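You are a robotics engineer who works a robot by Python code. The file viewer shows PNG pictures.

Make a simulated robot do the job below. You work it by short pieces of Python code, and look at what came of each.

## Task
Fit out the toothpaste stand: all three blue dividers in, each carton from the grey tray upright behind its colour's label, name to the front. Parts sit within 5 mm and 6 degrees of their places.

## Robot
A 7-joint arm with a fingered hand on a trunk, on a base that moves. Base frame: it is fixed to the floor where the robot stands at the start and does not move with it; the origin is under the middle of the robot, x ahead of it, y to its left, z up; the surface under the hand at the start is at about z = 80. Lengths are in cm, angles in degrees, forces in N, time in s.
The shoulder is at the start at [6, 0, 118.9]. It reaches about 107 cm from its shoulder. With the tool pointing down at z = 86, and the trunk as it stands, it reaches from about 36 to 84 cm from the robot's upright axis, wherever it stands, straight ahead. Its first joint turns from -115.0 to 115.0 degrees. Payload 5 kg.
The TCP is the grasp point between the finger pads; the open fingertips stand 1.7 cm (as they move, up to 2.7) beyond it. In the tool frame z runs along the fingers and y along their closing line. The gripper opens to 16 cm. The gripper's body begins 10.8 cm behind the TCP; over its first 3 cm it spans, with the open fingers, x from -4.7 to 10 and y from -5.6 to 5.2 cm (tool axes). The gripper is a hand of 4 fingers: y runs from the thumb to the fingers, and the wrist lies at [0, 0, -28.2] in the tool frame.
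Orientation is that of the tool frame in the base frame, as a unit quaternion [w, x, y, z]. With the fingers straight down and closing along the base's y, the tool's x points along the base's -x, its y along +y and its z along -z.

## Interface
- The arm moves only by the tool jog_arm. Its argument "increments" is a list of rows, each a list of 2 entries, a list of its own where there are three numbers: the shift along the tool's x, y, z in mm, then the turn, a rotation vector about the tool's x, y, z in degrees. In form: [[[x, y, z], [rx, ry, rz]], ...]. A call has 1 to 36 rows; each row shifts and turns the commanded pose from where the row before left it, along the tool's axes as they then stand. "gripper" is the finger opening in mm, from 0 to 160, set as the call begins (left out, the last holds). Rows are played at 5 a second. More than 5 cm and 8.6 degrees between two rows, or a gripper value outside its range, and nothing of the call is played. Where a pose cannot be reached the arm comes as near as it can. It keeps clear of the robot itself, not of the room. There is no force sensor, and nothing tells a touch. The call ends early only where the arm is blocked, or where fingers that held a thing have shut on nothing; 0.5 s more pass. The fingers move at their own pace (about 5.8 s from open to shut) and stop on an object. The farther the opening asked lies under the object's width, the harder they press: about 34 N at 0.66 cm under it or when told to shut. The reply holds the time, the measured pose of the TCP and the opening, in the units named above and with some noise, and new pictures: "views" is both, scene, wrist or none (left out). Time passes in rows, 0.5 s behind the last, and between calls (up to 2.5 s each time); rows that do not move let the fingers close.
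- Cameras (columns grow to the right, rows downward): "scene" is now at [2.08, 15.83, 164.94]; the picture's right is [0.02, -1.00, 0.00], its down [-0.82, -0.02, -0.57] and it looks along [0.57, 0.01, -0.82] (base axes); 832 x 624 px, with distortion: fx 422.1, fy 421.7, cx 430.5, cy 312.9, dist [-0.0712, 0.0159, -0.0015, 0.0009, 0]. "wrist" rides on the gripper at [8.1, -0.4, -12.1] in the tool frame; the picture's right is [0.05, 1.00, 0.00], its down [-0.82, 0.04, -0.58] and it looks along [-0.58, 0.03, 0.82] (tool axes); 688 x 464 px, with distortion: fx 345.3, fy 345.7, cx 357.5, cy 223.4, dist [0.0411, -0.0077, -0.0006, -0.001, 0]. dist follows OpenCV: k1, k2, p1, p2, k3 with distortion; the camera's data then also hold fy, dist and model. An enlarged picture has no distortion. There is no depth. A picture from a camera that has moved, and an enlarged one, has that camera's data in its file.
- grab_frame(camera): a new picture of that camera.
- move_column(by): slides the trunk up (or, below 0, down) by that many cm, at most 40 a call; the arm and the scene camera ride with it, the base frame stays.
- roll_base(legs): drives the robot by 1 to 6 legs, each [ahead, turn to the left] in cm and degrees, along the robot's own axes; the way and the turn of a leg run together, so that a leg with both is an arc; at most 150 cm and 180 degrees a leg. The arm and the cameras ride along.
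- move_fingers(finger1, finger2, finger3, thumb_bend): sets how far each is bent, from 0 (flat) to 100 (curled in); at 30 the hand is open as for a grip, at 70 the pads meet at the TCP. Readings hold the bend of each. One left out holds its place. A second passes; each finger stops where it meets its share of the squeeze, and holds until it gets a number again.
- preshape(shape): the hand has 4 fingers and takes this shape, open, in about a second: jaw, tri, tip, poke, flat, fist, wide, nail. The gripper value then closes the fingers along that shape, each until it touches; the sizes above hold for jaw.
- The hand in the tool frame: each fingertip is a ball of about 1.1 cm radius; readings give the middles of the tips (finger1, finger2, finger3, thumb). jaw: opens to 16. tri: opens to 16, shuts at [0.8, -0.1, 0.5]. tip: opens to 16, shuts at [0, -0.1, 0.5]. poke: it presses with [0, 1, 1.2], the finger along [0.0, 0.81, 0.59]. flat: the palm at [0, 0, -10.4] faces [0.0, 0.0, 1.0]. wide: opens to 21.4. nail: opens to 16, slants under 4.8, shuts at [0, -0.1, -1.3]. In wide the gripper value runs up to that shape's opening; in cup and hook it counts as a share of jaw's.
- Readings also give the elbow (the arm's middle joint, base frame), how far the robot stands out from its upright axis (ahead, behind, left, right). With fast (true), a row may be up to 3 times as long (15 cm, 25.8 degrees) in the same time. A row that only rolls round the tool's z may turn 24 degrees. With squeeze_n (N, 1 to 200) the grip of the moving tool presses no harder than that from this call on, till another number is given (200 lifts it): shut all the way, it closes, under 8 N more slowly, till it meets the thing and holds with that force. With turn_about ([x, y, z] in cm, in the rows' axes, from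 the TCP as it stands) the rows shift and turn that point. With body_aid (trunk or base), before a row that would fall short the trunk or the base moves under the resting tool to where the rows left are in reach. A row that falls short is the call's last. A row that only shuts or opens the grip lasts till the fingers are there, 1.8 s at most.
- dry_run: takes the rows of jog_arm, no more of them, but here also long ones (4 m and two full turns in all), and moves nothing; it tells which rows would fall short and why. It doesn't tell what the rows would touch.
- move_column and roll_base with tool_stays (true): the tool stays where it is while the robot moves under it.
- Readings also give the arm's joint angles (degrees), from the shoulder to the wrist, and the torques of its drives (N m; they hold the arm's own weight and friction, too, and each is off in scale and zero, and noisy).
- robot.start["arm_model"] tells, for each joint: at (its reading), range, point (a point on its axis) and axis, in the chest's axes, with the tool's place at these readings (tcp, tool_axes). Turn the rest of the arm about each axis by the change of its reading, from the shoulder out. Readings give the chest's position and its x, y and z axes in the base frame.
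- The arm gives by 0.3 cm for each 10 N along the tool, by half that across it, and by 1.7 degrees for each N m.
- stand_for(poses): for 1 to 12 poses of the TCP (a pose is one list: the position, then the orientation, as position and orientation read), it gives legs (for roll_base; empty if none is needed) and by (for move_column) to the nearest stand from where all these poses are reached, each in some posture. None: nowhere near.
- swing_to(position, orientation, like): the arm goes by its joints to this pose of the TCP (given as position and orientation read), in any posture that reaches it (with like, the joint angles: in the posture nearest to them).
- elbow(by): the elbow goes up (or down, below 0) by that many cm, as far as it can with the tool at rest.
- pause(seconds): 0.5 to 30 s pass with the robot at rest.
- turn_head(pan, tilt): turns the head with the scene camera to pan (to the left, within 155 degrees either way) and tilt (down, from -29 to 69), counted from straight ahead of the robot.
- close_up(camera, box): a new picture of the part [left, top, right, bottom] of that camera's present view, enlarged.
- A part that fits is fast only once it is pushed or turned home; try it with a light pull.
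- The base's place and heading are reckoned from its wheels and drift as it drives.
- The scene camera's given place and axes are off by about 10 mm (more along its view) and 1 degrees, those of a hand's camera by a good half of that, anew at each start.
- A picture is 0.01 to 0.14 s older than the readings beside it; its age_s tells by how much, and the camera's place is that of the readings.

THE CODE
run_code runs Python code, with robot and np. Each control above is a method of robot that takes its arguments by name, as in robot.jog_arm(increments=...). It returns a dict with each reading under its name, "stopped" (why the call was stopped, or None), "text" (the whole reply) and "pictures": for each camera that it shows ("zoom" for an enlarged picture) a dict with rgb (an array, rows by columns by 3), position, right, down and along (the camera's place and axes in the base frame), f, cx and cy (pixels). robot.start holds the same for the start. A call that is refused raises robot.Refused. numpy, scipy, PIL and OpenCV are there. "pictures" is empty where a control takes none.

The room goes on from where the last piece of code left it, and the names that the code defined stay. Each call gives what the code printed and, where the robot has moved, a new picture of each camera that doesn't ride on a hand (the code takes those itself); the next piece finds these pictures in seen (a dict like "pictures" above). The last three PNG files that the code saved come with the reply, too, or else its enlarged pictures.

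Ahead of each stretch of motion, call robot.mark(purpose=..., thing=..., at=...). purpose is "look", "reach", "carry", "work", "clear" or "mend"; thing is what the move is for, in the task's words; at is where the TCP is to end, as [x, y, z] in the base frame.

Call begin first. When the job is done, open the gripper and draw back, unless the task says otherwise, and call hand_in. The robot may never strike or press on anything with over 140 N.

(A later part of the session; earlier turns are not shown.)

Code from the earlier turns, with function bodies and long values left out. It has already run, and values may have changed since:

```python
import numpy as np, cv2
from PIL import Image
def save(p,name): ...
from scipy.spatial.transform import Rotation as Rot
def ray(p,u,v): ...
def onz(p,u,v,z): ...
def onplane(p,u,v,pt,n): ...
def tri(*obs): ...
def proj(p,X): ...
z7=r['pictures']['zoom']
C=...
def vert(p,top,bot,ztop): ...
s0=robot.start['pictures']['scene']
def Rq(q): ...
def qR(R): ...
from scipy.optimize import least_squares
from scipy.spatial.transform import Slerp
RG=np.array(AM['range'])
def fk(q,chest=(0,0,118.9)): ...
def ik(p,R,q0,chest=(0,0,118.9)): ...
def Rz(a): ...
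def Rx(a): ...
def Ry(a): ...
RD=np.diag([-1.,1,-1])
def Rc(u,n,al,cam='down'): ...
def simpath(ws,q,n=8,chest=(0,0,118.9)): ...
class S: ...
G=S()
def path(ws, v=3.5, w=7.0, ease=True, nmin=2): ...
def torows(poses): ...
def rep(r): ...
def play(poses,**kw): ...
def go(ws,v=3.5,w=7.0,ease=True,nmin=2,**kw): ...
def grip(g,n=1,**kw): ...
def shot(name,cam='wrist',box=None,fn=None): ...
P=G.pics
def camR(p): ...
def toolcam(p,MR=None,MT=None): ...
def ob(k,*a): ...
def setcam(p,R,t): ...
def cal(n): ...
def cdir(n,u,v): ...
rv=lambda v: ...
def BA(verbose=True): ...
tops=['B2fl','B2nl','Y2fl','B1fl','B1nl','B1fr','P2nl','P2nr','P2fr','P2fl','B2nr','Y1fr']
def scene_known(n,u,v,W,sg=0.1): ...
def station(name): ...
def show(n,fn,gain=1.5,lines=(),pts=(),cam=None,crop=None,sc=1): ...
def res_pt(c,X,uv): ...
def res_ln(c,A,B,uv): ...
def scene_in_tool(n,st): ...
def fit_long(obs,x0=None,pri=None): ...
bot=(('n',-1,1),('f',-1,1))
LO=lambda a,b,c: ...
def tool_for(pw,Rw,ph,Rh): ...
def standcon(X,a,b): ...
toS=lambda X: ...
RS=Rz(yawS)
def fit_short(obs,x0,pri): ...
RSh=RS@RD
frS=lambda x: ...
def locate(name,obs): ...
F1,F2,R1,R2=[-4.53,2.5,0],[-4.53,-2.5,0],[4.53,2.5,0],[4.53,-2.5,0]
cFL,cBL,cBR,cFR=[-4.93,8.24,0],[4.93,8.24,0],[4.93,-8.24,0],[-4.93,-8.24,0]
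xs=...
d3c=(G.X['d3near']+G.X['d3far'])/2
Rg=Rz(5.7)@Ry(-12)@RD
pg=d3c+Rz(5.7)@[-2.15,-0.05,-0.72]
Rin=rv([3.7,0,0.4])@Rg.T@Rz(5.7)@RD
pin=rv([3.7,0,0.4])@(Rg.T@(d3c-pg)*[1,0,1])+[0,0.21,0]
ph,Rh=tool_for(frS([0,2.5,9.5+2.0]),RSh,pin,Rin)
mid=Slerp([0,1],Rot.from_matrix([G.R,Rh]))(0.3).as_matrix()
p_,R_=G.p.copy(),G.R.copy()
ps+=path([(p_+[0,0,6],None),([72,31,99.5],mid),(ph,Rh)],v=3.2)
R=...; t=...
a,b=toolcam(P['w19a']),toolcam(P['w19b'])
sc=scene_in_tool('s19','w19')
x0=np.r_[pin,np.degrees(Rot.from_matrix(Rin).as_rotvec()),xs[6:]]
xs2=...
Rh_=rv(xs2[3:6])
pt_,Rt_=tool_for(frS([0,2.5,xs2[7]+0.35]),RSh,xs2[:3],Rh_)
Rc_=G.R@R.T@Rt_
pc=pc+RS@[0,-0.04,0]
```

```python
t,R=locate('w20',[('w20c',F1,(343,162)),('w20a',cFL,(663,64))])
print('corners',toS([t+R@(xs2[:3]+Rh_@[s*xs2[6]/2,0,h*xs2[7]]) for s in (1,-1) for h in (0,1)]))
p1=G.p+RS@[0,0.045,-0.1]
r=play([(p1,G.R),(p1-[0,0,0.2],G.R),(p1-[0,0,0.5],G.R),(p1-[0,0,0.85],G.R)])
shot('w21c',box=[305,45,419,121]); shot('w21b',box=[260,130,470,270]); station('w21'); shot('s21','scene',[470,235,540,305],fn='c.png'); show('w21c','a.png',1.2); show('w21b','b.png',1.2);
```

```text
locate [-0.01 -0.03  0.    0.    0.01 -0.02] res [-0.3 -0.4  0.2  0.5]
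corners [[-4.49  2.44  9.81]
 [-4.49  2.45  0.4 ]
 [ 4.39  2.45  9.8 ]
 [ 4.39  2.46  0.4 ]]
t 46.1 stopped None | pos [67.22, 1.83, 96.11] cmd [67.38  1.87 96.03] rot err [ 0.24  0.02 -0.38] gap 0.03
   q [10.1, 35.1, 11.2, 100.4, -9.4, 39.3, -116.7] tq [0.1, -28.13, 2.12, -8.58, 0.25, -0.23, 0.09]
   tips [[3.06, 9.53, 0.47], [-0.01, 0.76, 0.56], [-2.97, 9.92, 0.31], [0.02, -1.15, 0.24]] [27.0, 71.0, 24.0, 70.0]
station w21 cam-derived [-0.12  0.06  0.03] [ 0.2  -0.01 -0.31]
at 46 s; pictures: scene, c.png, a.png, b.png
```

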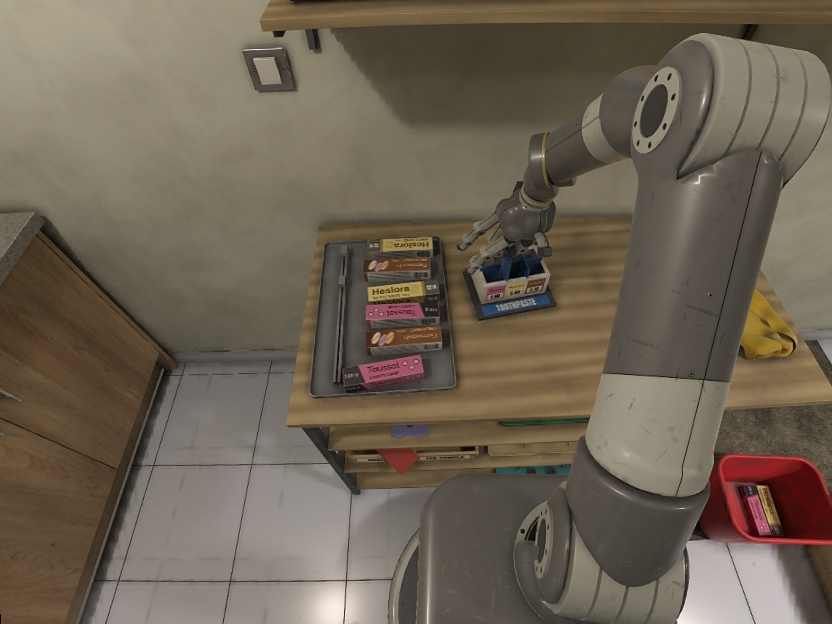

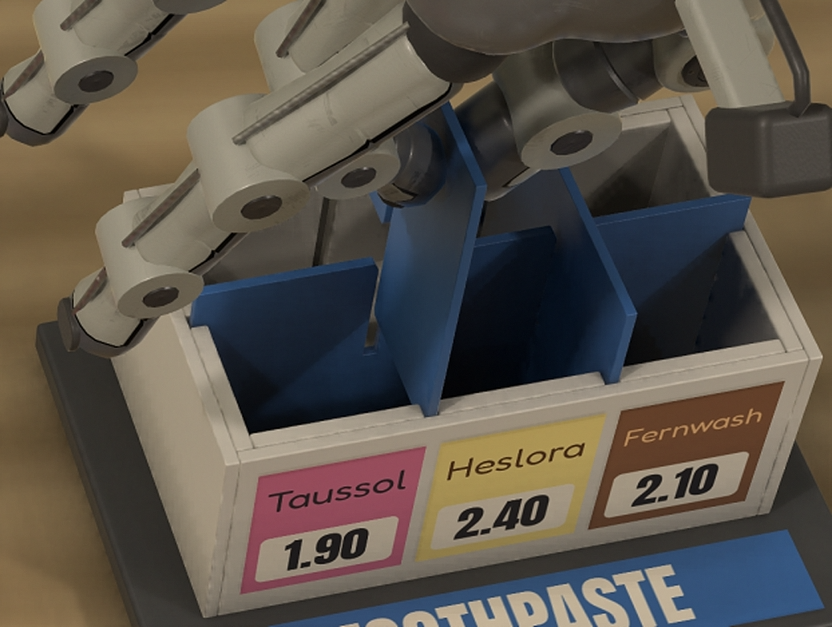

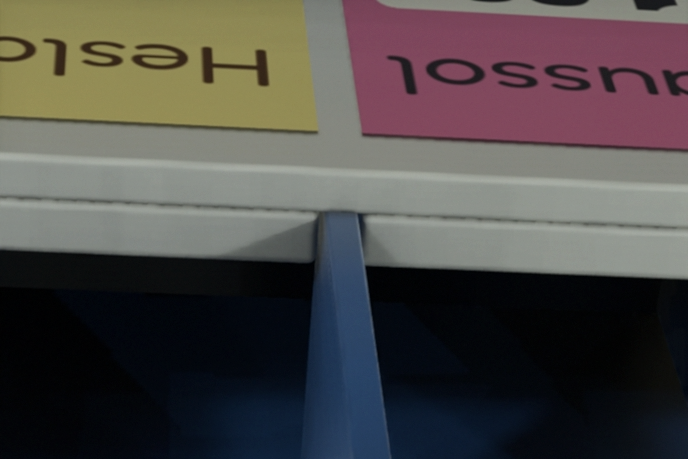

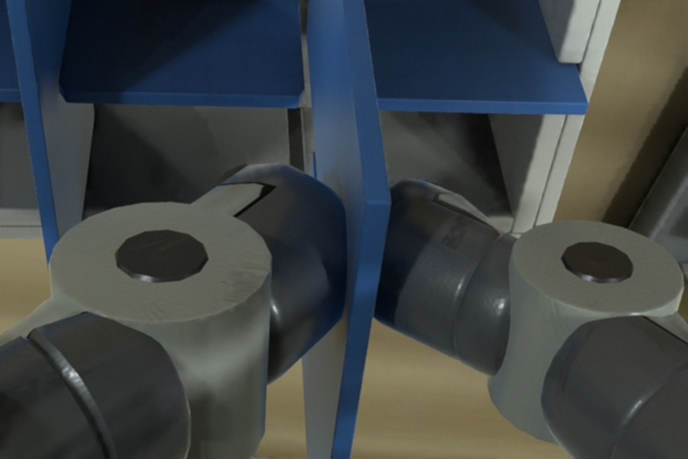

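```python
r=go([(G.p+RS@[0.03,0,-3.0],None)],v=0.7)
shot('w22b',box=[260,130,470,270]); station('w22')
A=cv2.cvtColor(P['w21b']['rgb'],cv2.COLOR_RGB2GRAY)[215:330,330:420]; B=cv2.cvtColor(P['w22b']['rgb'],cv2.COLOR_RGB2GRAY)[215:330,330:420]
cc=np.corrcoef(A.ravel(),B.ravel())[0,1]; print('same grip',cc)
if r['position'][2]-G.p[2]<0.17 and r['joint torques'][1]<-27.3:
    r=go([(G.p+[0,0,-3.33],None)],v=0.8)
shot('w23',fn='a.png'); shot('w23b',box=[260,130,470,270]); station('w23'); shot('s23','scene',[460,215,570,310],fn='c.png'); show('w23b','b.png',1.2);
```

```text
t 47.7 stopped None | pos [67.38, 1.94, 93.13] cmd [67.41  1.88 93.03] rot err [ 0.24  0.02 -0.38] gap 0.03
   q [10.1, 38.2, 11.2, 100.6, -9.0, 35.7, -115.7] tq [0.04, -28.64, 1.7, -8.09, 0.21, -0.3, 0.1]
   tips [[3.06, 9.53, 0.47], [-0.01, 0.76, 0.56], [-2.97, 9.92, 0.31], [0.02, -1.15, 0.24]] [27.0, 71.0, 24.0, 70.0]
station w22 cam-derived [-0.05  0.05 -0.02] [ 0.28  0.03 -0.25]
same grip 0.9802307895871479
t 49.2 stopped None | pos [67.31, 1.87, 89.9] cmd [67.41  1.88 89.7 ] rot err [ 0.24  0.02 -0.38] gap 0.07
   q [9.9, 41.5, 11.0, 100.6, -8.7, 31.8, -114.5] tq [-0.48, -25.89, 1.86, -6.46, 0.21, -0.21, 0.19]
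   tips [[3.06, 9.53, 0.47], [0.0, 0.9, 0.43], [-2.97, 9.92, 0.31], [0.08, -1.09, 0.33]] [27.0, 71.0, 24.0, 70.0]
station w23 cam-derived [-0.12 -0.13  0.14] [ 0.09 -0.07 -0.36]
at 49 s; pictures: scene, a.png, c.png, b.png
```

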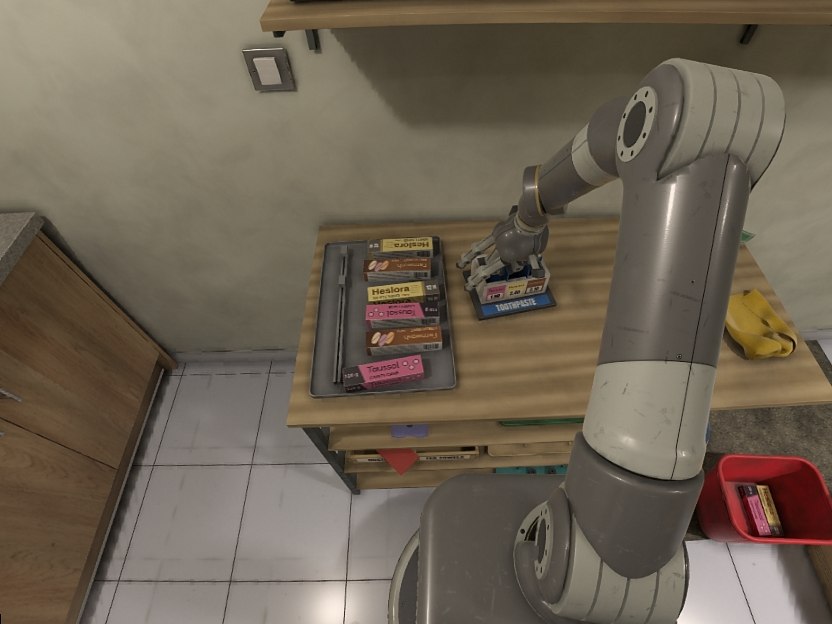

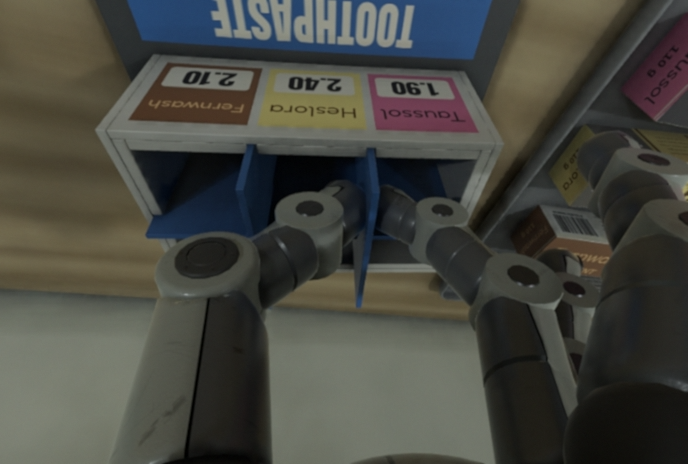

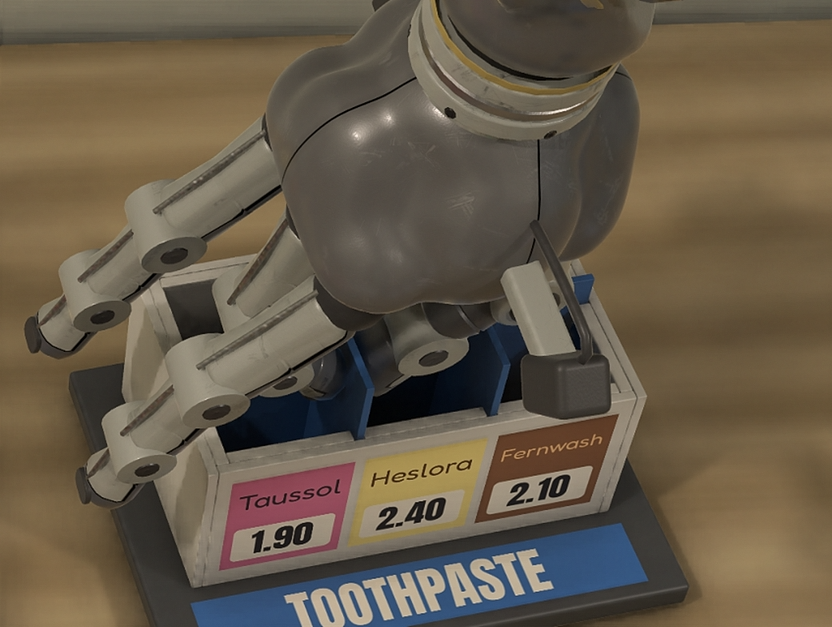

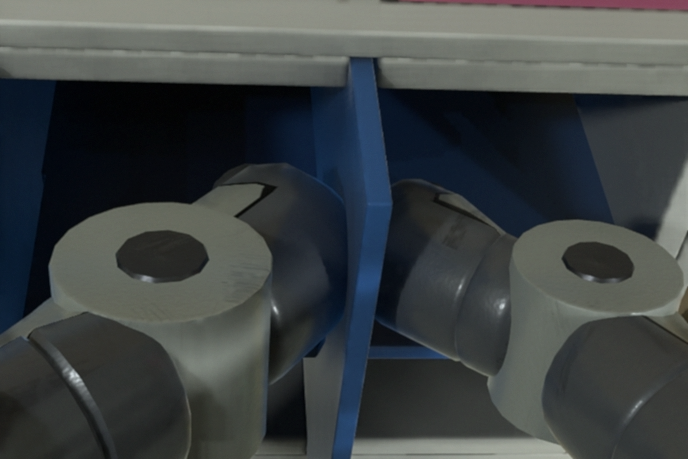

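```python
zT=np.mean([G.X[k][2] for k in tops]); print('carton top',zT)
CA={}
for k,(p,pts) in C.items():
    c=cal('z7' if p is z7 else 'z8'); Q=np.array([onz(c,*q,zT) for q in pts])
    L=(Q[0]+Q[3])/2; Rr=(Q[1]+Q[2])/2; CA[k]=(L,Rr)
    print(k,'left',L,'right',Rr,'len',np.linalg.norm(L-Rr).round(2),'w',((np.linalg.norm(Q[0]-Q[3])+np.linalg.norm(Q[1]-Q[2]))/2).round(2),'yaw',(np.degrees(np.arctan2(*(L-Rr)[1::-1]))-90).round(2))
print(vert(cal('z8'),(218,298),(229,347),zT),vert(cal('z7'),(86,333),(102,402),zT),vert(cal('z8'),(582,447),(583,494),zT))
print('table back edge',onz(cal('w10'),428,358,80.1),onz(cal('w10'),0,338,80.1),onz(cal('w0'),300,283,80.1),onz(cal('w13'),20,243,80.1))
print('tray rim',[onz(cal('z1'),*q,81.5) for q in [(600,85),(652,550),(400,79),(580,71),(400,582)]])
for n,fx,f1,f2,t1,t2 in (('w0',4.1,(637,156),(683,217),(138,202),(131,273)),('w1',4.1,(553,147),(660,210),(228,207),(124,274)),('w2',4.1,(490,140),(597,197),(288,208),(181,260)),('w4',4.1,(460,138),(565,192),(309,208),(206,257))):
    c=toolcam(P[n]); print(n,'finger',onplane(c,*f1,[4.15,0,0],[1,0,0]),onplane(c,*f2,[4.2,0,0],[1,0,0]),'thumb',onplane(c,*t1,[1.35,0,0],[1,0,0]),onplane(c,*t2,[1.5,0,0],[1,0,0]))
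sc=scene_in_tool('s9','w9'); print('box',[onplane(sc,*q,[0,-1,0],[0,1,0]) for q in [(573,69),(562,118),(548,125),(545,76)]])
P['s0']=dict(s0,cam='scene')
c=cal('s23'); print('divider tops',toS(onplane(c,506,363,frS([-4.44,0,0]),RS[:,0])),toS(onplane(c,371,389,frS([-4.44,0,0]),RS[:,0])))
```

```text
carton top 83.81937338436721
Y2 left [79.95 36.41 83.82] right [81.28 19.35 83.82] len 17.11 w 4.37 yaw 4.46
B2 left [72.83 36.84 83.82] right [73.98 19.65 83.82] len 17.22 w 4.32 yaw 3.82
Y1 left [63.82 34.47 83.82] right [66.59 17.49 83.82] len 17.2 w 4.27 yaw 9.3
P2 left [58.4  34.34 83.82] right [59.8  17.19 83.82] len 17.21 w 4.27 yaw 4.67
B1 left [50.91 33.59 83.82] right [52.97 16.55 83.82] len 17.16 w 4.32 yaw 6.89
P1 left [41.42 37.29 83.82] right [45.26 20.59 83.82] len 17.14 w 4.29 yaw 12.95
(array([48.79, 33.33, 83.82]), array([48.76, 33.41, 80.29])) (array([70.68, 36.65, 83.82]), array([70.68, 36.63, 80.29])) (array([43.2 , 20.1 , 83.82]), array([43.19, 20.16, 80.18]))
table back edge [91.15 52.51 80.1 ] [93.96 10.27 80.1 ] [94.04 13.83 80.1 ] [ 96.9  -30.78  80.1 ]
tray rim [array([84.62, 17.17, 81.5 ]), array([41.96, 13.02, 81.5 ]), array([85. , 34.1, 81.5]), array([86.23, 18.9 , 81.5 ]), array([39.25, 29.52, 81.5 ])]
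w0 finger [ 4.15  8.47 -1.98] [ 4.2   7.09 -5.67] thumb [ 1.35 -8.5  -1.85] [ 1.5  -6.79 -5.58]
w1 finger [ 4.15  5.93 -1.52] [ 4.2   6.75 -5.39] thumb [ 1.35 -5.32 -1.89] [ 1.5  -6.95 -5.63]
w2 finger [ 4.15  3.9  -1.15] [ 4.2   5.49 -4.88] thumb [ 1.35 -3.15 -1.77] [ 1.5  -5.71 -4.99]
w4 finger [ 4.15  2.87 -1.1 ] [ 4.2   4.76 -4.69] thumb [ 1.35 -2.38 -1.71] [ 1.5  -5.06 -4.82]
box [array([ -5.93,  -1.  , -16.23]), array([ -6.02,  -1.  , -13.09]), array([ -5.21,  -1.  , -13.  ]), array([ -4.26,  -1.  , -16.51])]
divider tops [-4.44 -2.51  2.68] [-4.44  2.45  2.58]
at 49 s; pictures: none, as the robot has not moved
```

```python
GAP=[0,2.0,6.95,16]
FT=np.array([[0.9,.6],[2.05,.56],[4.53,.6],[9.03,.68]]); FD=np.array([[2.87,-1.1],[3.9,-1.15],[5.93,-1.52],[8.47,-1.98]]); FM=np.array([[4.76,-4.69],[5.49,-4.88],[6.75,-5.39],[7.09,-5.67]])
TT=np.array([[-1.17,.32],[-2.1,.35],[-4.73,.45],[-9.22,.47]]); TD=np.array([[-2.38,-1.71],[-3.15,-1.77],[-5.32,-1.89],[-8.5,-1.85]]); TM=np.array([[-5.06,-4.82],[-5.71,-4.99],[-6.95,-5.63],[-6.79,-5.58]])
def hand(g,g1=None):
    I=lambda A,g:np.array([np.interp(g,GAP,A[:,0]),np.interp(g,GAP,A[:,1])]); S_=[];N=[]
    def seg(nm,x,a,b,r0,r1,n=6):
        for s in np.linspace(0,1,n): S_.append(np.r_[x,a*(1-s)+b*s,r0*(1-s)+r1*s]); N.append(nm)
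    for i,x in enumerate((3,0,-3)):
        gg=g1 if (i==0 and g1 is not None) else g
        seg('f%d'%(i+1),x,I(FT,gg),I(FD,gg),1.1,1.17,9); seg('f%dm'%(i+1),x,I(FD,gg),I(FM,gg),1.17,1.3); seg('f%dp'%(i+1),x,I(FM,gg),np.array([3.5,-11.5]),1.3,1.4)
    seg('th',0,I(TT,g),I(TD,g),1.3,1.37,9); seg('thm',0,I(TD,g),I(TM,g),1.37,1.55); seg('thp',0,I(TM,g),np.array([-3.5,-11.5]),1.55,1.6)
    for x in (-3,0,3):
        for y in (-3.6,0,3.3):
            for z in (-12.6,-15): S_.append([x,y,z,2.2]); N.append('body')
    for z in (-13.7,-15.6):
        for y in (-1,1): S_.append([-5.1,y,z,1.2]); N.append('box')
    S_.append([8.8,-0.6,-12.8,1.8]); N.append('cam')
    for z,r_ in ((-19,3.8),(-23,4.8),(-28.2,7.5)): S_.append([0,0,z,r_]); N.append('wrist')
    return np.array(S_),np.array(N)
CL,CW,CT=17.15,4.28,3.53
def lying(k):
    L,Rr=CA[k]; u=(Rr-L)/np.linalg.norm(Rr-L); n=np.array([0,0,1.])
    return (L+Rr)/2-[0,0,CT/2], np.stack([-n,np.cross(u,-n),u],1)   # carton frame: x to its back, y to its left, z to its top
HS=np.array([CT,CW,CL])/2
CELL={'RL':[2.1,5.0,-3.87],'RM':[2.1,0,-3.87],'RR':[2.1,-5.0,-3.87],'FL':[-2.1,5.0,-6.76],'FM':[-2.1,0,-6.76],'FR':[-2.1,-5.0,-6.76]}
def standing(cell,h=0,d=(0,0)): return frS(np.array(CELL[cell])+[d[0],d[1],CL/2+h]),RS
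W={k:(*lying(k),HS) for k in CA}
W['table']=(np.array([65,-15,75.2]),Rz(3.9),np.array([30,66,5.1]))
W['wall']=(np.array([98.5,20,100]),Rz(3.9),np.array([5,100,100]))
W['shelf']=(np.array([82,-10,141]),Rz(3.9),np.array([14,56,3]))
for nm,c,h in (('sF',[-4.48,0,-3.38],[.45,8.24,3.38]),('sB',[4.48,0,-3.38],[.45,8.24,3.38]),('sL',[0,7.8,-3.38],[4.93,.44,3.38]),('sR',[0,-7.8,-3.38],[4.93,.44,3.38]),('dL',[0,0,-2.75],[.15,7.8,4.0]),('d1',[0,2.5,-2.04],[4.44,.15,4.72]),('d2',[0,-2.5,-2.04],[4.44,.15,4.72])):
    W[nm]=(frS(c),RS,np.array(h))
def sdf(X,box):
    q=np.abs((X-box[0])@box[1])-box[2]; return np.linalg.norm(np.maximum(q,0),axis=1)+np.minimum(q.max(1),0)
CP=np.array([[a,b,c] for a in np.linspace(-1,1,5) for b in np.linspace(-1,1,5) for c in np.linspace(-1,1,18) if max(abs(a),abs(b),abs(c))==1])*HS
def clear(poses,g,held=None,skip=(),g1=None,lim=2.0,start=None,sub=3):
    S_,N=hand(g,g1)
    if held is not None:
        S_=np.vstack([S_,np.c_[held[0]+CP@held[1].T,np.zeros(len(CP))]]); N=np.r_[N,['carton']*len(CP)]
    best={}; prev=start or (G.p,G.R)
    for i,(p,R) in enumerate(poses):
        sl=Slerp([0,1],Rot.from_matrix([prev[1],R]))
        for s in np.linspace(0,1,sub+1)[1:]:
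            X=prev[0]*(1-s)+p*s+S_[:,:3]@sl(s).as_matrix().T
            for k,b in W.items():
                if k in skip: continue
                d=sdf(X,b)-S_[:,3]; j=d.argmin()
                if d[j]<best.get(k,(lim,))[0]: best[k]=(round(float(d[j]),2),str(N[j]),i)
        prev=(p,R)
    return best
Image.fromarray(np.vstack([show('w9c',None,1.5)[:459,:688],show('w18b',None,1.5)[:459,:688]])).save('a.png')
show('z7','b.png',1.3,crop=[550,20,832,240],sc=3); show('w0b','c.png',1.5,crop=[90,320,290,450],sc=4);
```

```text
at 49 s; pictures: a.png, b.png, c.png
```

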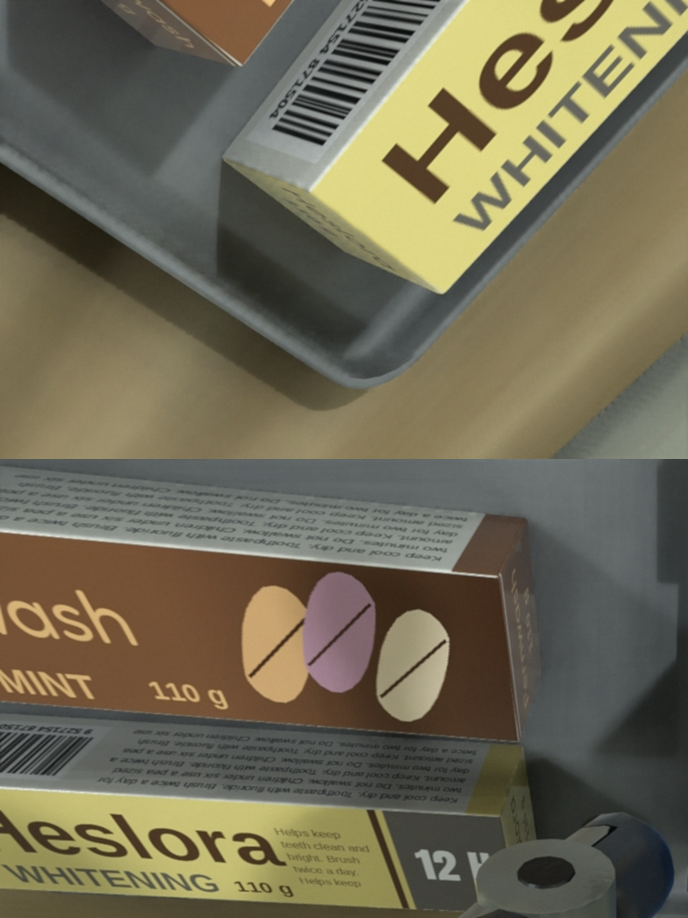

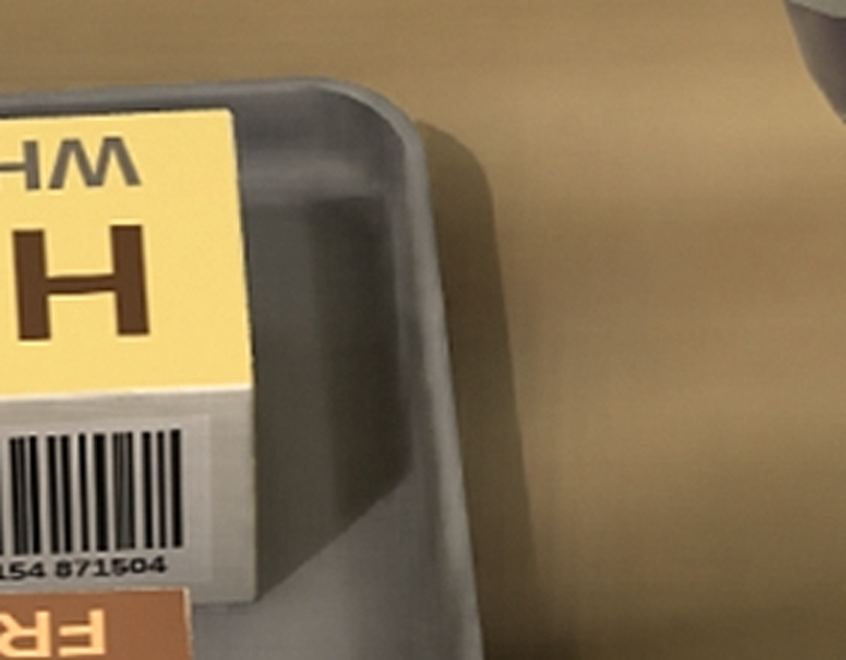

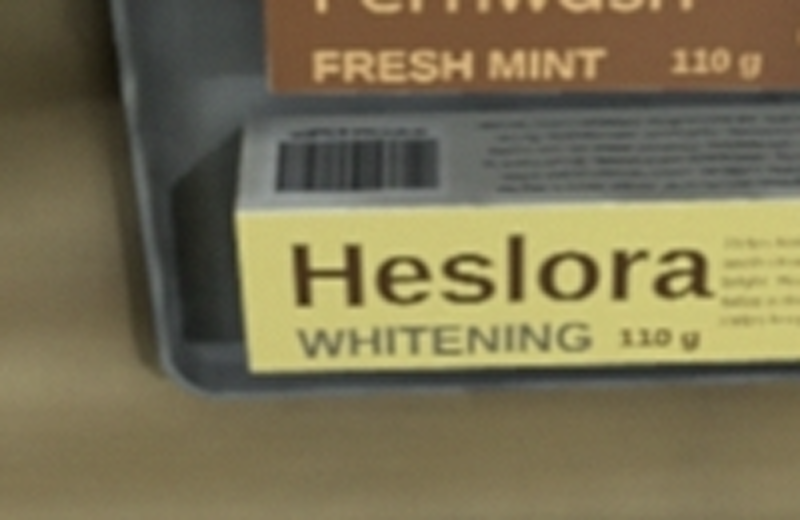

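```python
for zz in (81,81.5,82):
    print(zz,'w9c',onz(cal('w9c'),0,152,zz)[:2],onz(cal('w9c'),320,366,zz)[:2],'w19',onz(cal('w19a'),606,458,zz)[:2],onz(cal('w19a'),687,305,zz)[:2],'| far',onz(cal('w9c'),450,323,zz)[:2],onz(cal('z7'),610,49,zz)[:2])
print('Y2',onz(cal('w9c'),310,192,zT),onz(cal('w9c'),443,294,zT),'B2',onz(cal('w9c'),240,66,zT),vert(cal('w9c'),(310,192),(222,158),zT))
def grasp(cp,cR,s,al,dep):
    # finger2's tip s below the carton's top end, dep behind its name face
    Rl=Rc([0,0,1],[-1,0,0],al); pl=np.array([-CT/2+dep,0.05,CL/2-s])-0.58*Rl[:,2]
    return cp+cR@pl,cR@Rl,(Rl.T@(-pl),Rl.T)
pg,Rg,held=grasp(*lying('P1'),6.0,12,1.35); print(pg,held)
ph,Rh=tool_for(*standing('RL',8),*held); pf,_=tool_for(*standing('RL',0),*held); print(ph,pf)
print(clear([(pg,Rg)],4.3,start=(pg,Rg)),clear([(pf,Rh)],5.6,held,start=(ph,Rh)))
rows=torows([(G.p+[0,0,6],G.R),(pg+[0,0,5],Rg),(pg,Rg),(pg+[0,0,8],Rg),(ph,Rh),(pf,Rh)])
print(robot.dry_run(increments=rows)['text'])
simpath([(G.p,G.R),(pg,Rg),(pg+[0,0,8],Rg),(ph,Rh),(pf,Rh)],np.array(G.last['joint angles']),n=20)
```

```text
81 w9c [74.46 16.37] [84.84 17.36] w19 [78.79 16.39] [72.49 15.71] | far [86.73 19.82] [86.65 20.25]
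81.5 w9c [74.25 16.33] [84.44 17.31] w19 [78.41 16.05] [72.22 15.38] | far [86.29 19.72] [86.14 20.23]
82 w9c [74.04 16.3 ] [84.03 17.25] w19 [78.03 15.72] [71.95 15.06] | far [85.85 19.62] [85.64 20.21]
Y2 [79.22 19.17 83.82] [83.53 19.54 83.82] B2 [76.11 19.8  83.82] (array([79.22, 19.17, 83.82]), array([79.22, 19.16, 80.27]))
[44.   26.33 83.04] (array([ 2.43, -0.05,  1.52]), array([[-0.21,  0.  , -0.98],
       [ 0.  ,  1.  ,  0.  ],
       [ 0.98, -0.  , -0.21]]))
[ 69.96   5.21 103.48] [69.96  5.21 95.48]
{'B1': (-0.73, 'f3', 0), 'P1': (-0.17, 'th', 0), 'table': (0.45, 'f3', 0)} {'sB': (0.17, 'carton', 0), 'sL': (0.22, 'carton', 0), 'dL': (0.18, 'carton', 0), 'd1': (0.21, 'carton', 0)}
every row is in reach
fingertips at the last pose, as now bent (base frame): [[67.4, 14.3, 92.5], [70.2, 6.1, 95.4], [68.4, 15.0, 98.4], [70.4, 4.2, 95.5]]
   [44.   26.33 83.04] [-30.  39.  -3. 121.  34.  24. -29.] err 0.0 min j6 24 elbow [ 30.  14. 146.]
   [44.   26.33 91.04] [-36.  29.  -9. 123.  24.  35. -23.] err 0.0 min j6 25 elbow [ 24.  12. 151.]
   [ 69.96   5.21 103.48] [-46.  56. -52. 133.  17. -93. -20.] err 0.0 min j6 2 elbow [ 31.  22. 139.]
   [69.96  5.21 95.48] [ -41.   65.  -43.  128.   28. -100.  -20.] err 0.0 min j6 94 elbow [ 35.  22. 132.]
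at 49 s; pictures: scene
```

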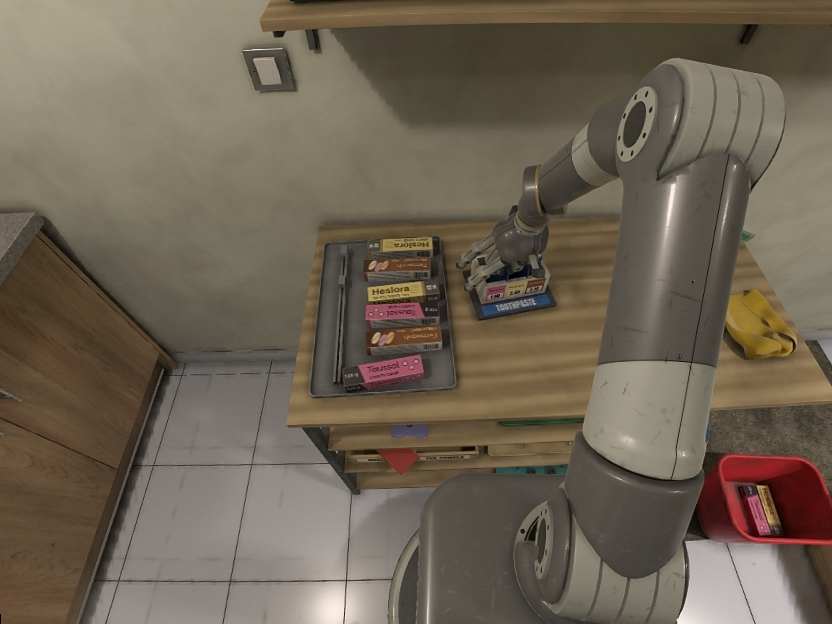

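```python
robot.mark(purpose='clear',thing='last blue divider',at=[65.5,4,95.5])
grip(16)
pg,Rg,held=grasp(*lying('P1'),6.3,10,1.2)
mid=Slerp([0,1],Rot.from_matrix([G.R,Rg]))(0.12).as_matrix()
go([(G.p+[0,0,3.2],None),([65.5,4,95.5],mid)])
shot('w24'); shot('w24a',box=[130,20,530,290]); station('w24')
hov=pg+[0,0,3.2]
robot.mark(purpose='reach',thing='pink Taussol carton',at=pg.tolist())
rep(robot.preshape(shape='jaw'))
mid=Slerp([0,1],Rot.from_matrix([G.R,Rg]))(0.8).as_matrix()
ps=path([(hov+[1.5,-2,4],mid),(hov,Rg)],v=2.8); print(len(ps),clear(ps,16),clear(ps,5.2))
r=play(ps,gripper=52)
shot('w25',fn='a.png'); station('w25'); shot('s25','scene',[330,290,470,400],fn='b.png'); shot('s25b','scene',[460,225,570,320],fn='c.png')
```

```text
t 50.5 stopped None | pos [67.36, 1.86, 89.54] cmd [67.41  1.88 89.7 ] rot err [ 0.24  0.02 -0.38] gap 1.69
   q [9.9, 41.6, 11.0, 100.6, -8.7, 31.7, -114.4] tq [-0.3, -29.32, 2.14, -7.5, 0.12, -0.15, 0.11]
   tips [[2.98, 12.08, -1.19], [-0.02, 1.88, 0.62], [-3.03, 12.12, -1.2], [0.02, -2.06, 0.38]] [5.0, 66.0, 5.0, 66.0]
t 51.8 stopped None | pos [65.44, 3.98, 95.62] cmd [65.5  4.  95.5] rot err [ 0.08 -0.04 -0.08] gap 1.62
   q [5.0, 34.0, 8.0, 102.6, -8.4, 39.4, -103.9] tq [-0.2, -27.58, 1.78, -8.05, 0.16, -0.07, 0.08]
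   tips [[3.0, 12.44, -1.54], [-0.02, 1.88, 0.62], [-2.97, 12.52, -1.51], [0.04, -2.12, 0.41]] [2.0, 66.0, 1.0, 66.0]
station w24 cam-derived [-0.09 -0.13  0.04] [-0.06 -0.09 -0.18]
t 52.7 stopped None | pos [65.38, 3.99, 95.7] cmd [65.5  4.  95.5] rot err [ 0.07 -0.05  0.03] gap 15.97
   q [5.0, 33.9, 8.0, 102.7, -8.4, 39.5, -104.0] tq [-0.32, -27.45, 1.25, -8.16, 0.15, -0.15, 0.1]
   tips [[3.02, 9.18, 0.52], [0.0, 8.93, 0.7], [-2.99, 9.06, 0.62], [-0.03, -9.0, 0.57]] [30.0, 31.0, 30.0, 31.0]
14 {'B1': (0.28, 'f3', 13)} {'B1': (1.15, 'f3', 13), 'P1': (1.05, 'f3', 13)}
t 55.9 stopped None | pos [43.96, 26.61, 86.5] cmd [43.92 26.64 86.39] rot err [-0.22  0.17 -0.22] gap 5.24
   q [-32.5, 34.7, -3.6, 121.6, 22.7, 27.6, -17.3] tq [0.17, -24.73, -0.2, -4.49, 0.23, 0.09, -0.03]
   tips [[3.04, 3.58, 0.62], [-0.01, 3.69, 0.7], [-3.04, 3.67, 0.7], [0.02, -3.87, 0.36]] [57.0, 57.0, 57.0, 57.0]
station w25 cam-derived [-0.01  0.15  0.02] [-0.16  0.2  -0.25]
at 56 s; pictures: scene, a.png, b.png, c.png
```

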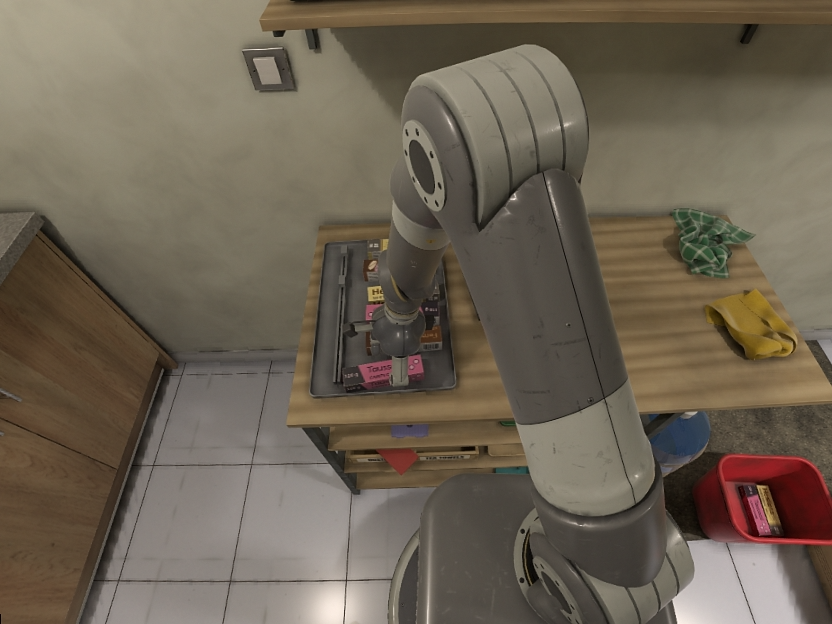

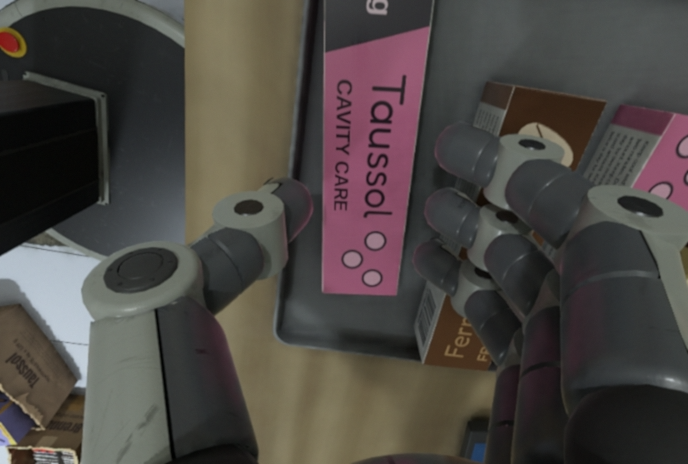

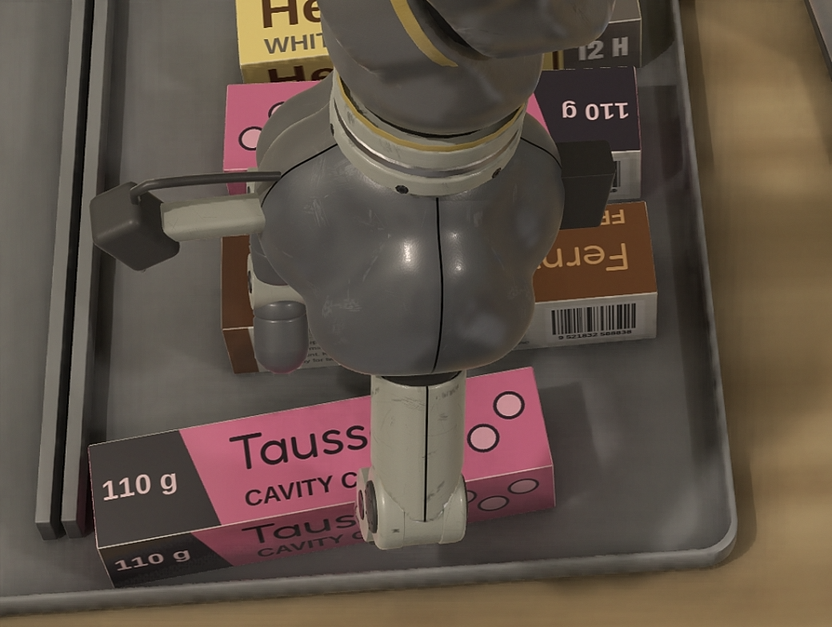

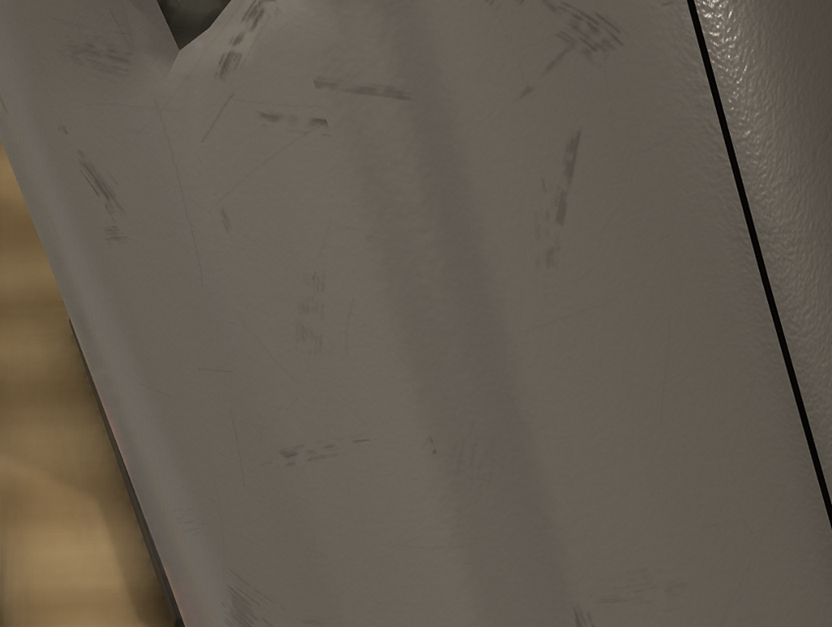

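```python
c=cal('w25')
print('P1 right end',onz(c,322,293,zT),onz(c,396,295,zT),'edges',onz(c,325,0,zT),onz(c,435,0,zT),'B1',onz(c,513,85,zT),onz(c,423,365,zT))
def corners(b,face=-1): return np.array([b[0]+b[1]@(HS*[face,y,z]) for y,z in ((-1,1),(1,1),(1,-1),(-1,-1))])
print(corners(W['P1']),corners(W['B1']))
piv=corners(W['P1'])[3]
def swing(p,R,ang,piv): return piv+Rz(ang)@(p-piv),Rz(ang)@R
for h in (2.5,2,1.5,1,0.5,0):
    out=[]
    for ang in (0,-1,-2,-3,-4,-5):
        q=swing(pg+[0,0,h],Rg,ang,piv); b=clear([q],5.2,start=q,sub=1,lim=3); out.append((b['B1'][0],b['P1'][0]))
    print(h,out)
show('w24a','a.png',1.2);
```

```text
P1 right end [43.22 19.98 83.82] [47.46 21.02 83.82] edges [40.   34.1  83.82] [44.24 35.31 83.82] B1 [48.74 33.32 83.82] [51.   16.12 83.82]
[[43.18 20.11 83.82]
 [47.35 21.07 83.82]
 [43.51 37.78 83.82]
 [39.34 36.82 83.82]] [[50.85 16.3  83.82]
 [55.1  16.81 83.82]
 [53.04 33.84 83.82]
 [48.79 33.32 83.82]]
2.5 [(0.69, 0.64), (0.87, 0.43), (1.05, 0.23), (1.22, 0.04), (1.41, -0.13), (1.59, -0.26)]
2 [(0.36, 0.49), (0.54, 0.25), (0.72, 0.01), (0.9, -0.22), (1.08, -0.45), (1.26, -0.67)]
1.5 [(0.04, 0.38), (0.22, 0.22), (0.39, -0.02), (0.58, -0.27), (0.75, -0.51), (0.94, -0.76)]
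1 [(-0.28, 0.31), (-0.11, 0.22), (0.07, -0.02), (0.25, -0.27), (0.43, -0.51), (0.61, -0.76)]
0.5 [(-0.59, 0.31), (-0.44, 0.22), (-0.25, -0.02), (-0.08, -0.27), (0.11, -0.51), (0.32, -0.76)]
0 [(-0.92, 0.31), (-0.76, 0.22), (-0.55, -0.02), (-0.32, -0.27), (-0.09, -0.51), (0.15, -0.76)]
at 56 s; pictures: a.png
```

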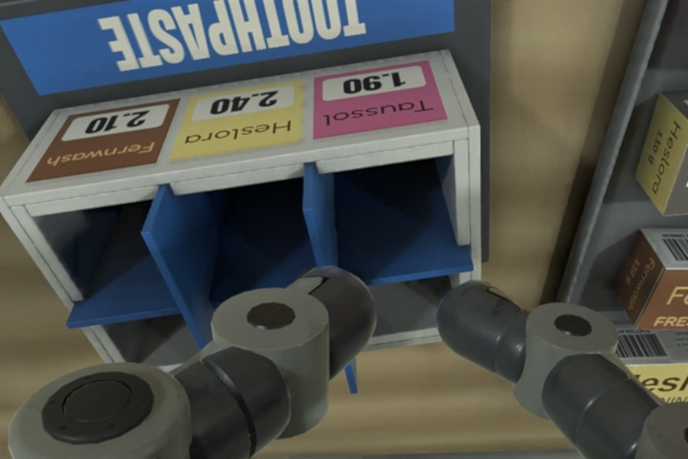

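```python
ps=[swing(pg+[0.03,0,h],Rg,a,piv) for h,a in ((2.6,0),(1.9,-0.3),(1.3,-1.1),(0.85,-2.2),(0.4,-3.5),(0.0,-4.5))]
print(clear(ps,4.8))
robot.mark(purpose='reach',thing='pink Taussol carton',at=ps[-1][0].tolist())
r=play(ps,gripper=48)
shot('w26',fn='a.png'); station('w26')
r=grip(35,squeeze_n=28)
shot('w27',fn='b.png'); station('w27'); shot('s27','scene',[330,290,470,400],fn='c.png')
```

```text
{'B1': (0.05, 'f3', 4), 'P1': (-0.81, 'f3', 5), 'table': (0.7, 'f3', 5)}
t 57.6 stopped None | pos [43.1, 26.26, 83.17] cmd [43.14 26.31 83.19] rot err [-0.16 -0.02  0.01] gap 4.91
   q [-30.6, 38.3, -1.1, 122.8, 28.2, 20.9, -15.8] tq [-0.57, -24.45, 0.18, -4.32, 0.1, 0.21, 0.1]
   tips [[3.01, 3.35, 0.66], [0.02, 3.44, 0.62], [-2.98, 3.43, 0.57], [0.06, -3.59, 0.43]] [58.0, 58.0, 58.0, 58.0]
station w26 cam-derived [0.09 0.11 0.01] [-0.01 -0.04 -0.02]
t 58.8 stopped None | pos [43.0, 26.37, 83.12] cmd [43.14 26.31 83.19] rot err [-0.17  0.15 -0.05] gap 3.99
   q [-30.7, 38.3, -1.1, 122.8, 28.1, 21.1, -15.7] tq [0.23, -25.14, -0.52, -6.06, 0.14, -0.53, 0.07]
   tips [[2.93, 2.88, 0.57], [0.01, 2.88, 0.59], [-3.05, 2.9, 0.6], [0.1, -3.24, 0.33]] [61.0, 61.0, 61.0, 60.0]
station w27 cam-derived [-0.19  0.21  0.04] [-0.11  0.22  0.06]
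at 59 s; pictures: scene, a.png, b.png, c.png
```

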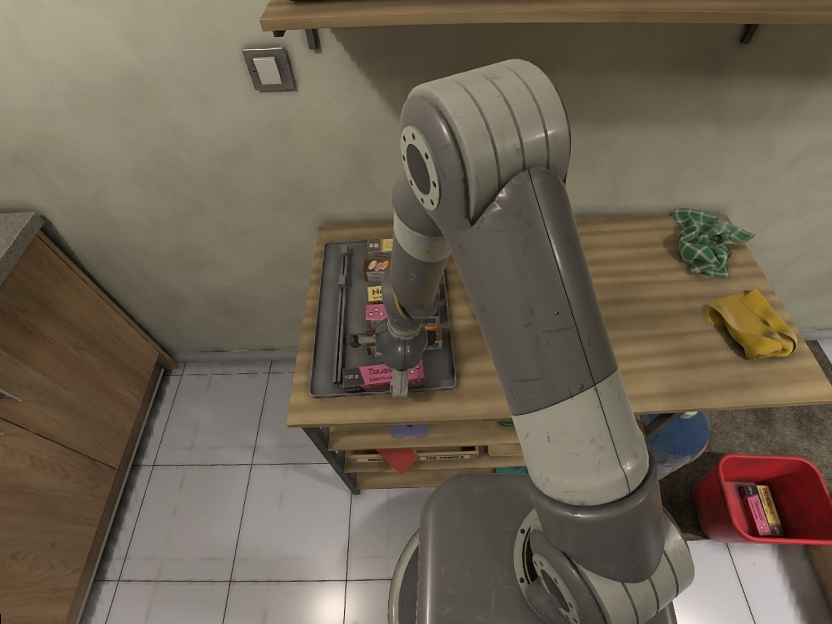

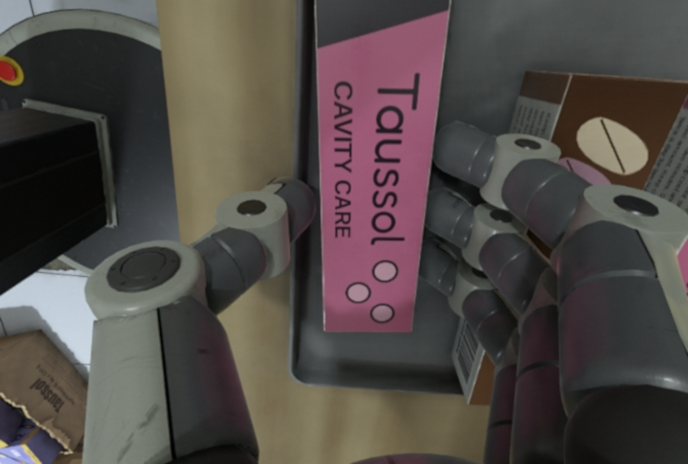

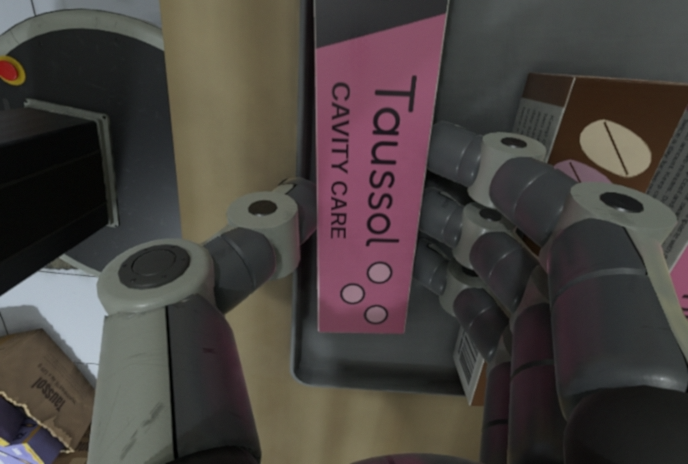

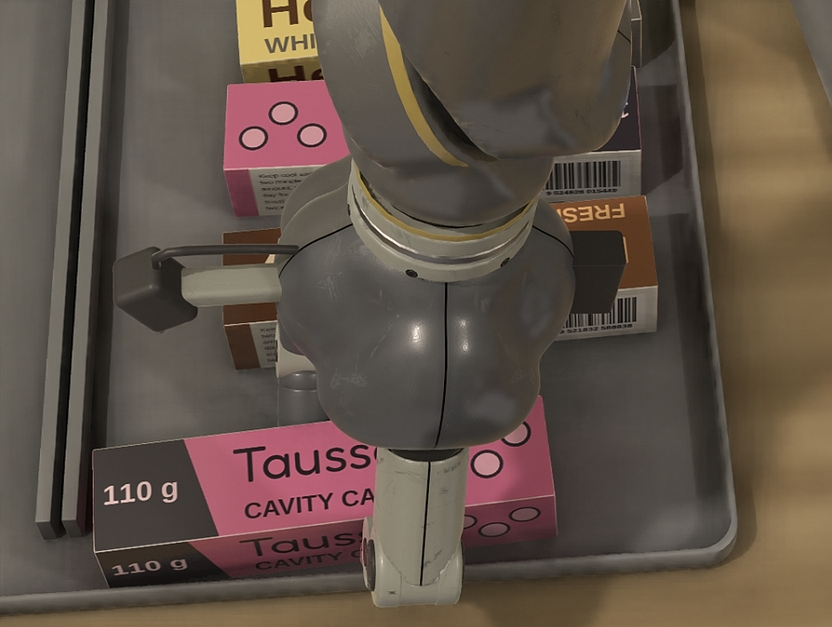

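```python
CH=np.array([-0.02,0.08,118.93])
def ik_fix(p,R,q0,j,val):
    def f(q):
        a,b,_=fk(q,CH); return np.r_[a-p,30*Rot.from_matrix(b.T@R).as_rotvec(),0.05*(q[j]-val)]
    s=least_squares(f,np.clip(q0,RG[:,0]+.1,RG[:,1]-.1),bounds=(RG[:,0],RG[:,1])); return s.x,np.linalg.norm(s.fun)
def track(poses,q,start=None):
    out=[]; prev=start or (G.p,G.R)
    for p,R in poses:
        sl=Slerp([0,1],Rot.from_matrix([prev[1],R]))
        for s in (0.5,1): q,e=ik(prev[0]*(1-s)+p*s,sl(s).as_matrix(),q,CH)
        out.append(q); prev=(p,R)
    return np.array(out)
c=toolcam(P['w27']); fp=held[0]+held[1]@[-CT/2,0,0]; fn=held[1][:,0]
print([held[1].T@(onplane(c,*q,fp,fn)-held[0]) for q in [(318,332),(406,333),(313,0),(450,0)]])
held=(held[0]+[0,-0.05,0],held[1])
ph,Rh=tool_for(*standing('RL',7.6),*held)
for j5 in (10,20,30,40,50):
    q,e=ik_fix(ph,Rh,np.array([0,40,0,130,30,-90,-70.]),4,j5); print(q.round(0),round(e,3),fk(q,CH)[2][3])
print(fk(np.array(G.last['joint angles']),CH)[0],G.p)
```

```text
[array([-1.76, -2.05,  8.63]), array([-1.76,  2.37,  8.5 ]), array([-1.76, -2.28, -5.37]), array([-1.76,  2.13, -5.61])]
[ -7.  40.  -9. 133.  10. -89. -56.] 0.0 [ 33.87   2.63 145.9 ]
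[-41.  54. -45. 133.  20. -97. -25.] 0.0 [ 32.68  19.23 139.7 ]
[ -58.   76.  -64.  133.   30. -100.    3.] 0.0 [ 29.15  30.33 126.61]
[-70. 114. -81. 133.  40. -95.  40.] 0.0 [ 21.89  31.6  102.71]
[-72. 142. -91. 133.  43. -85.  65.] 0.381 [17.11 21.38 88.39]
[43.04 26.42 83.18] [43.14 26.31 83.19]
at 59 s; pictures: none, as the robot has not moved
```

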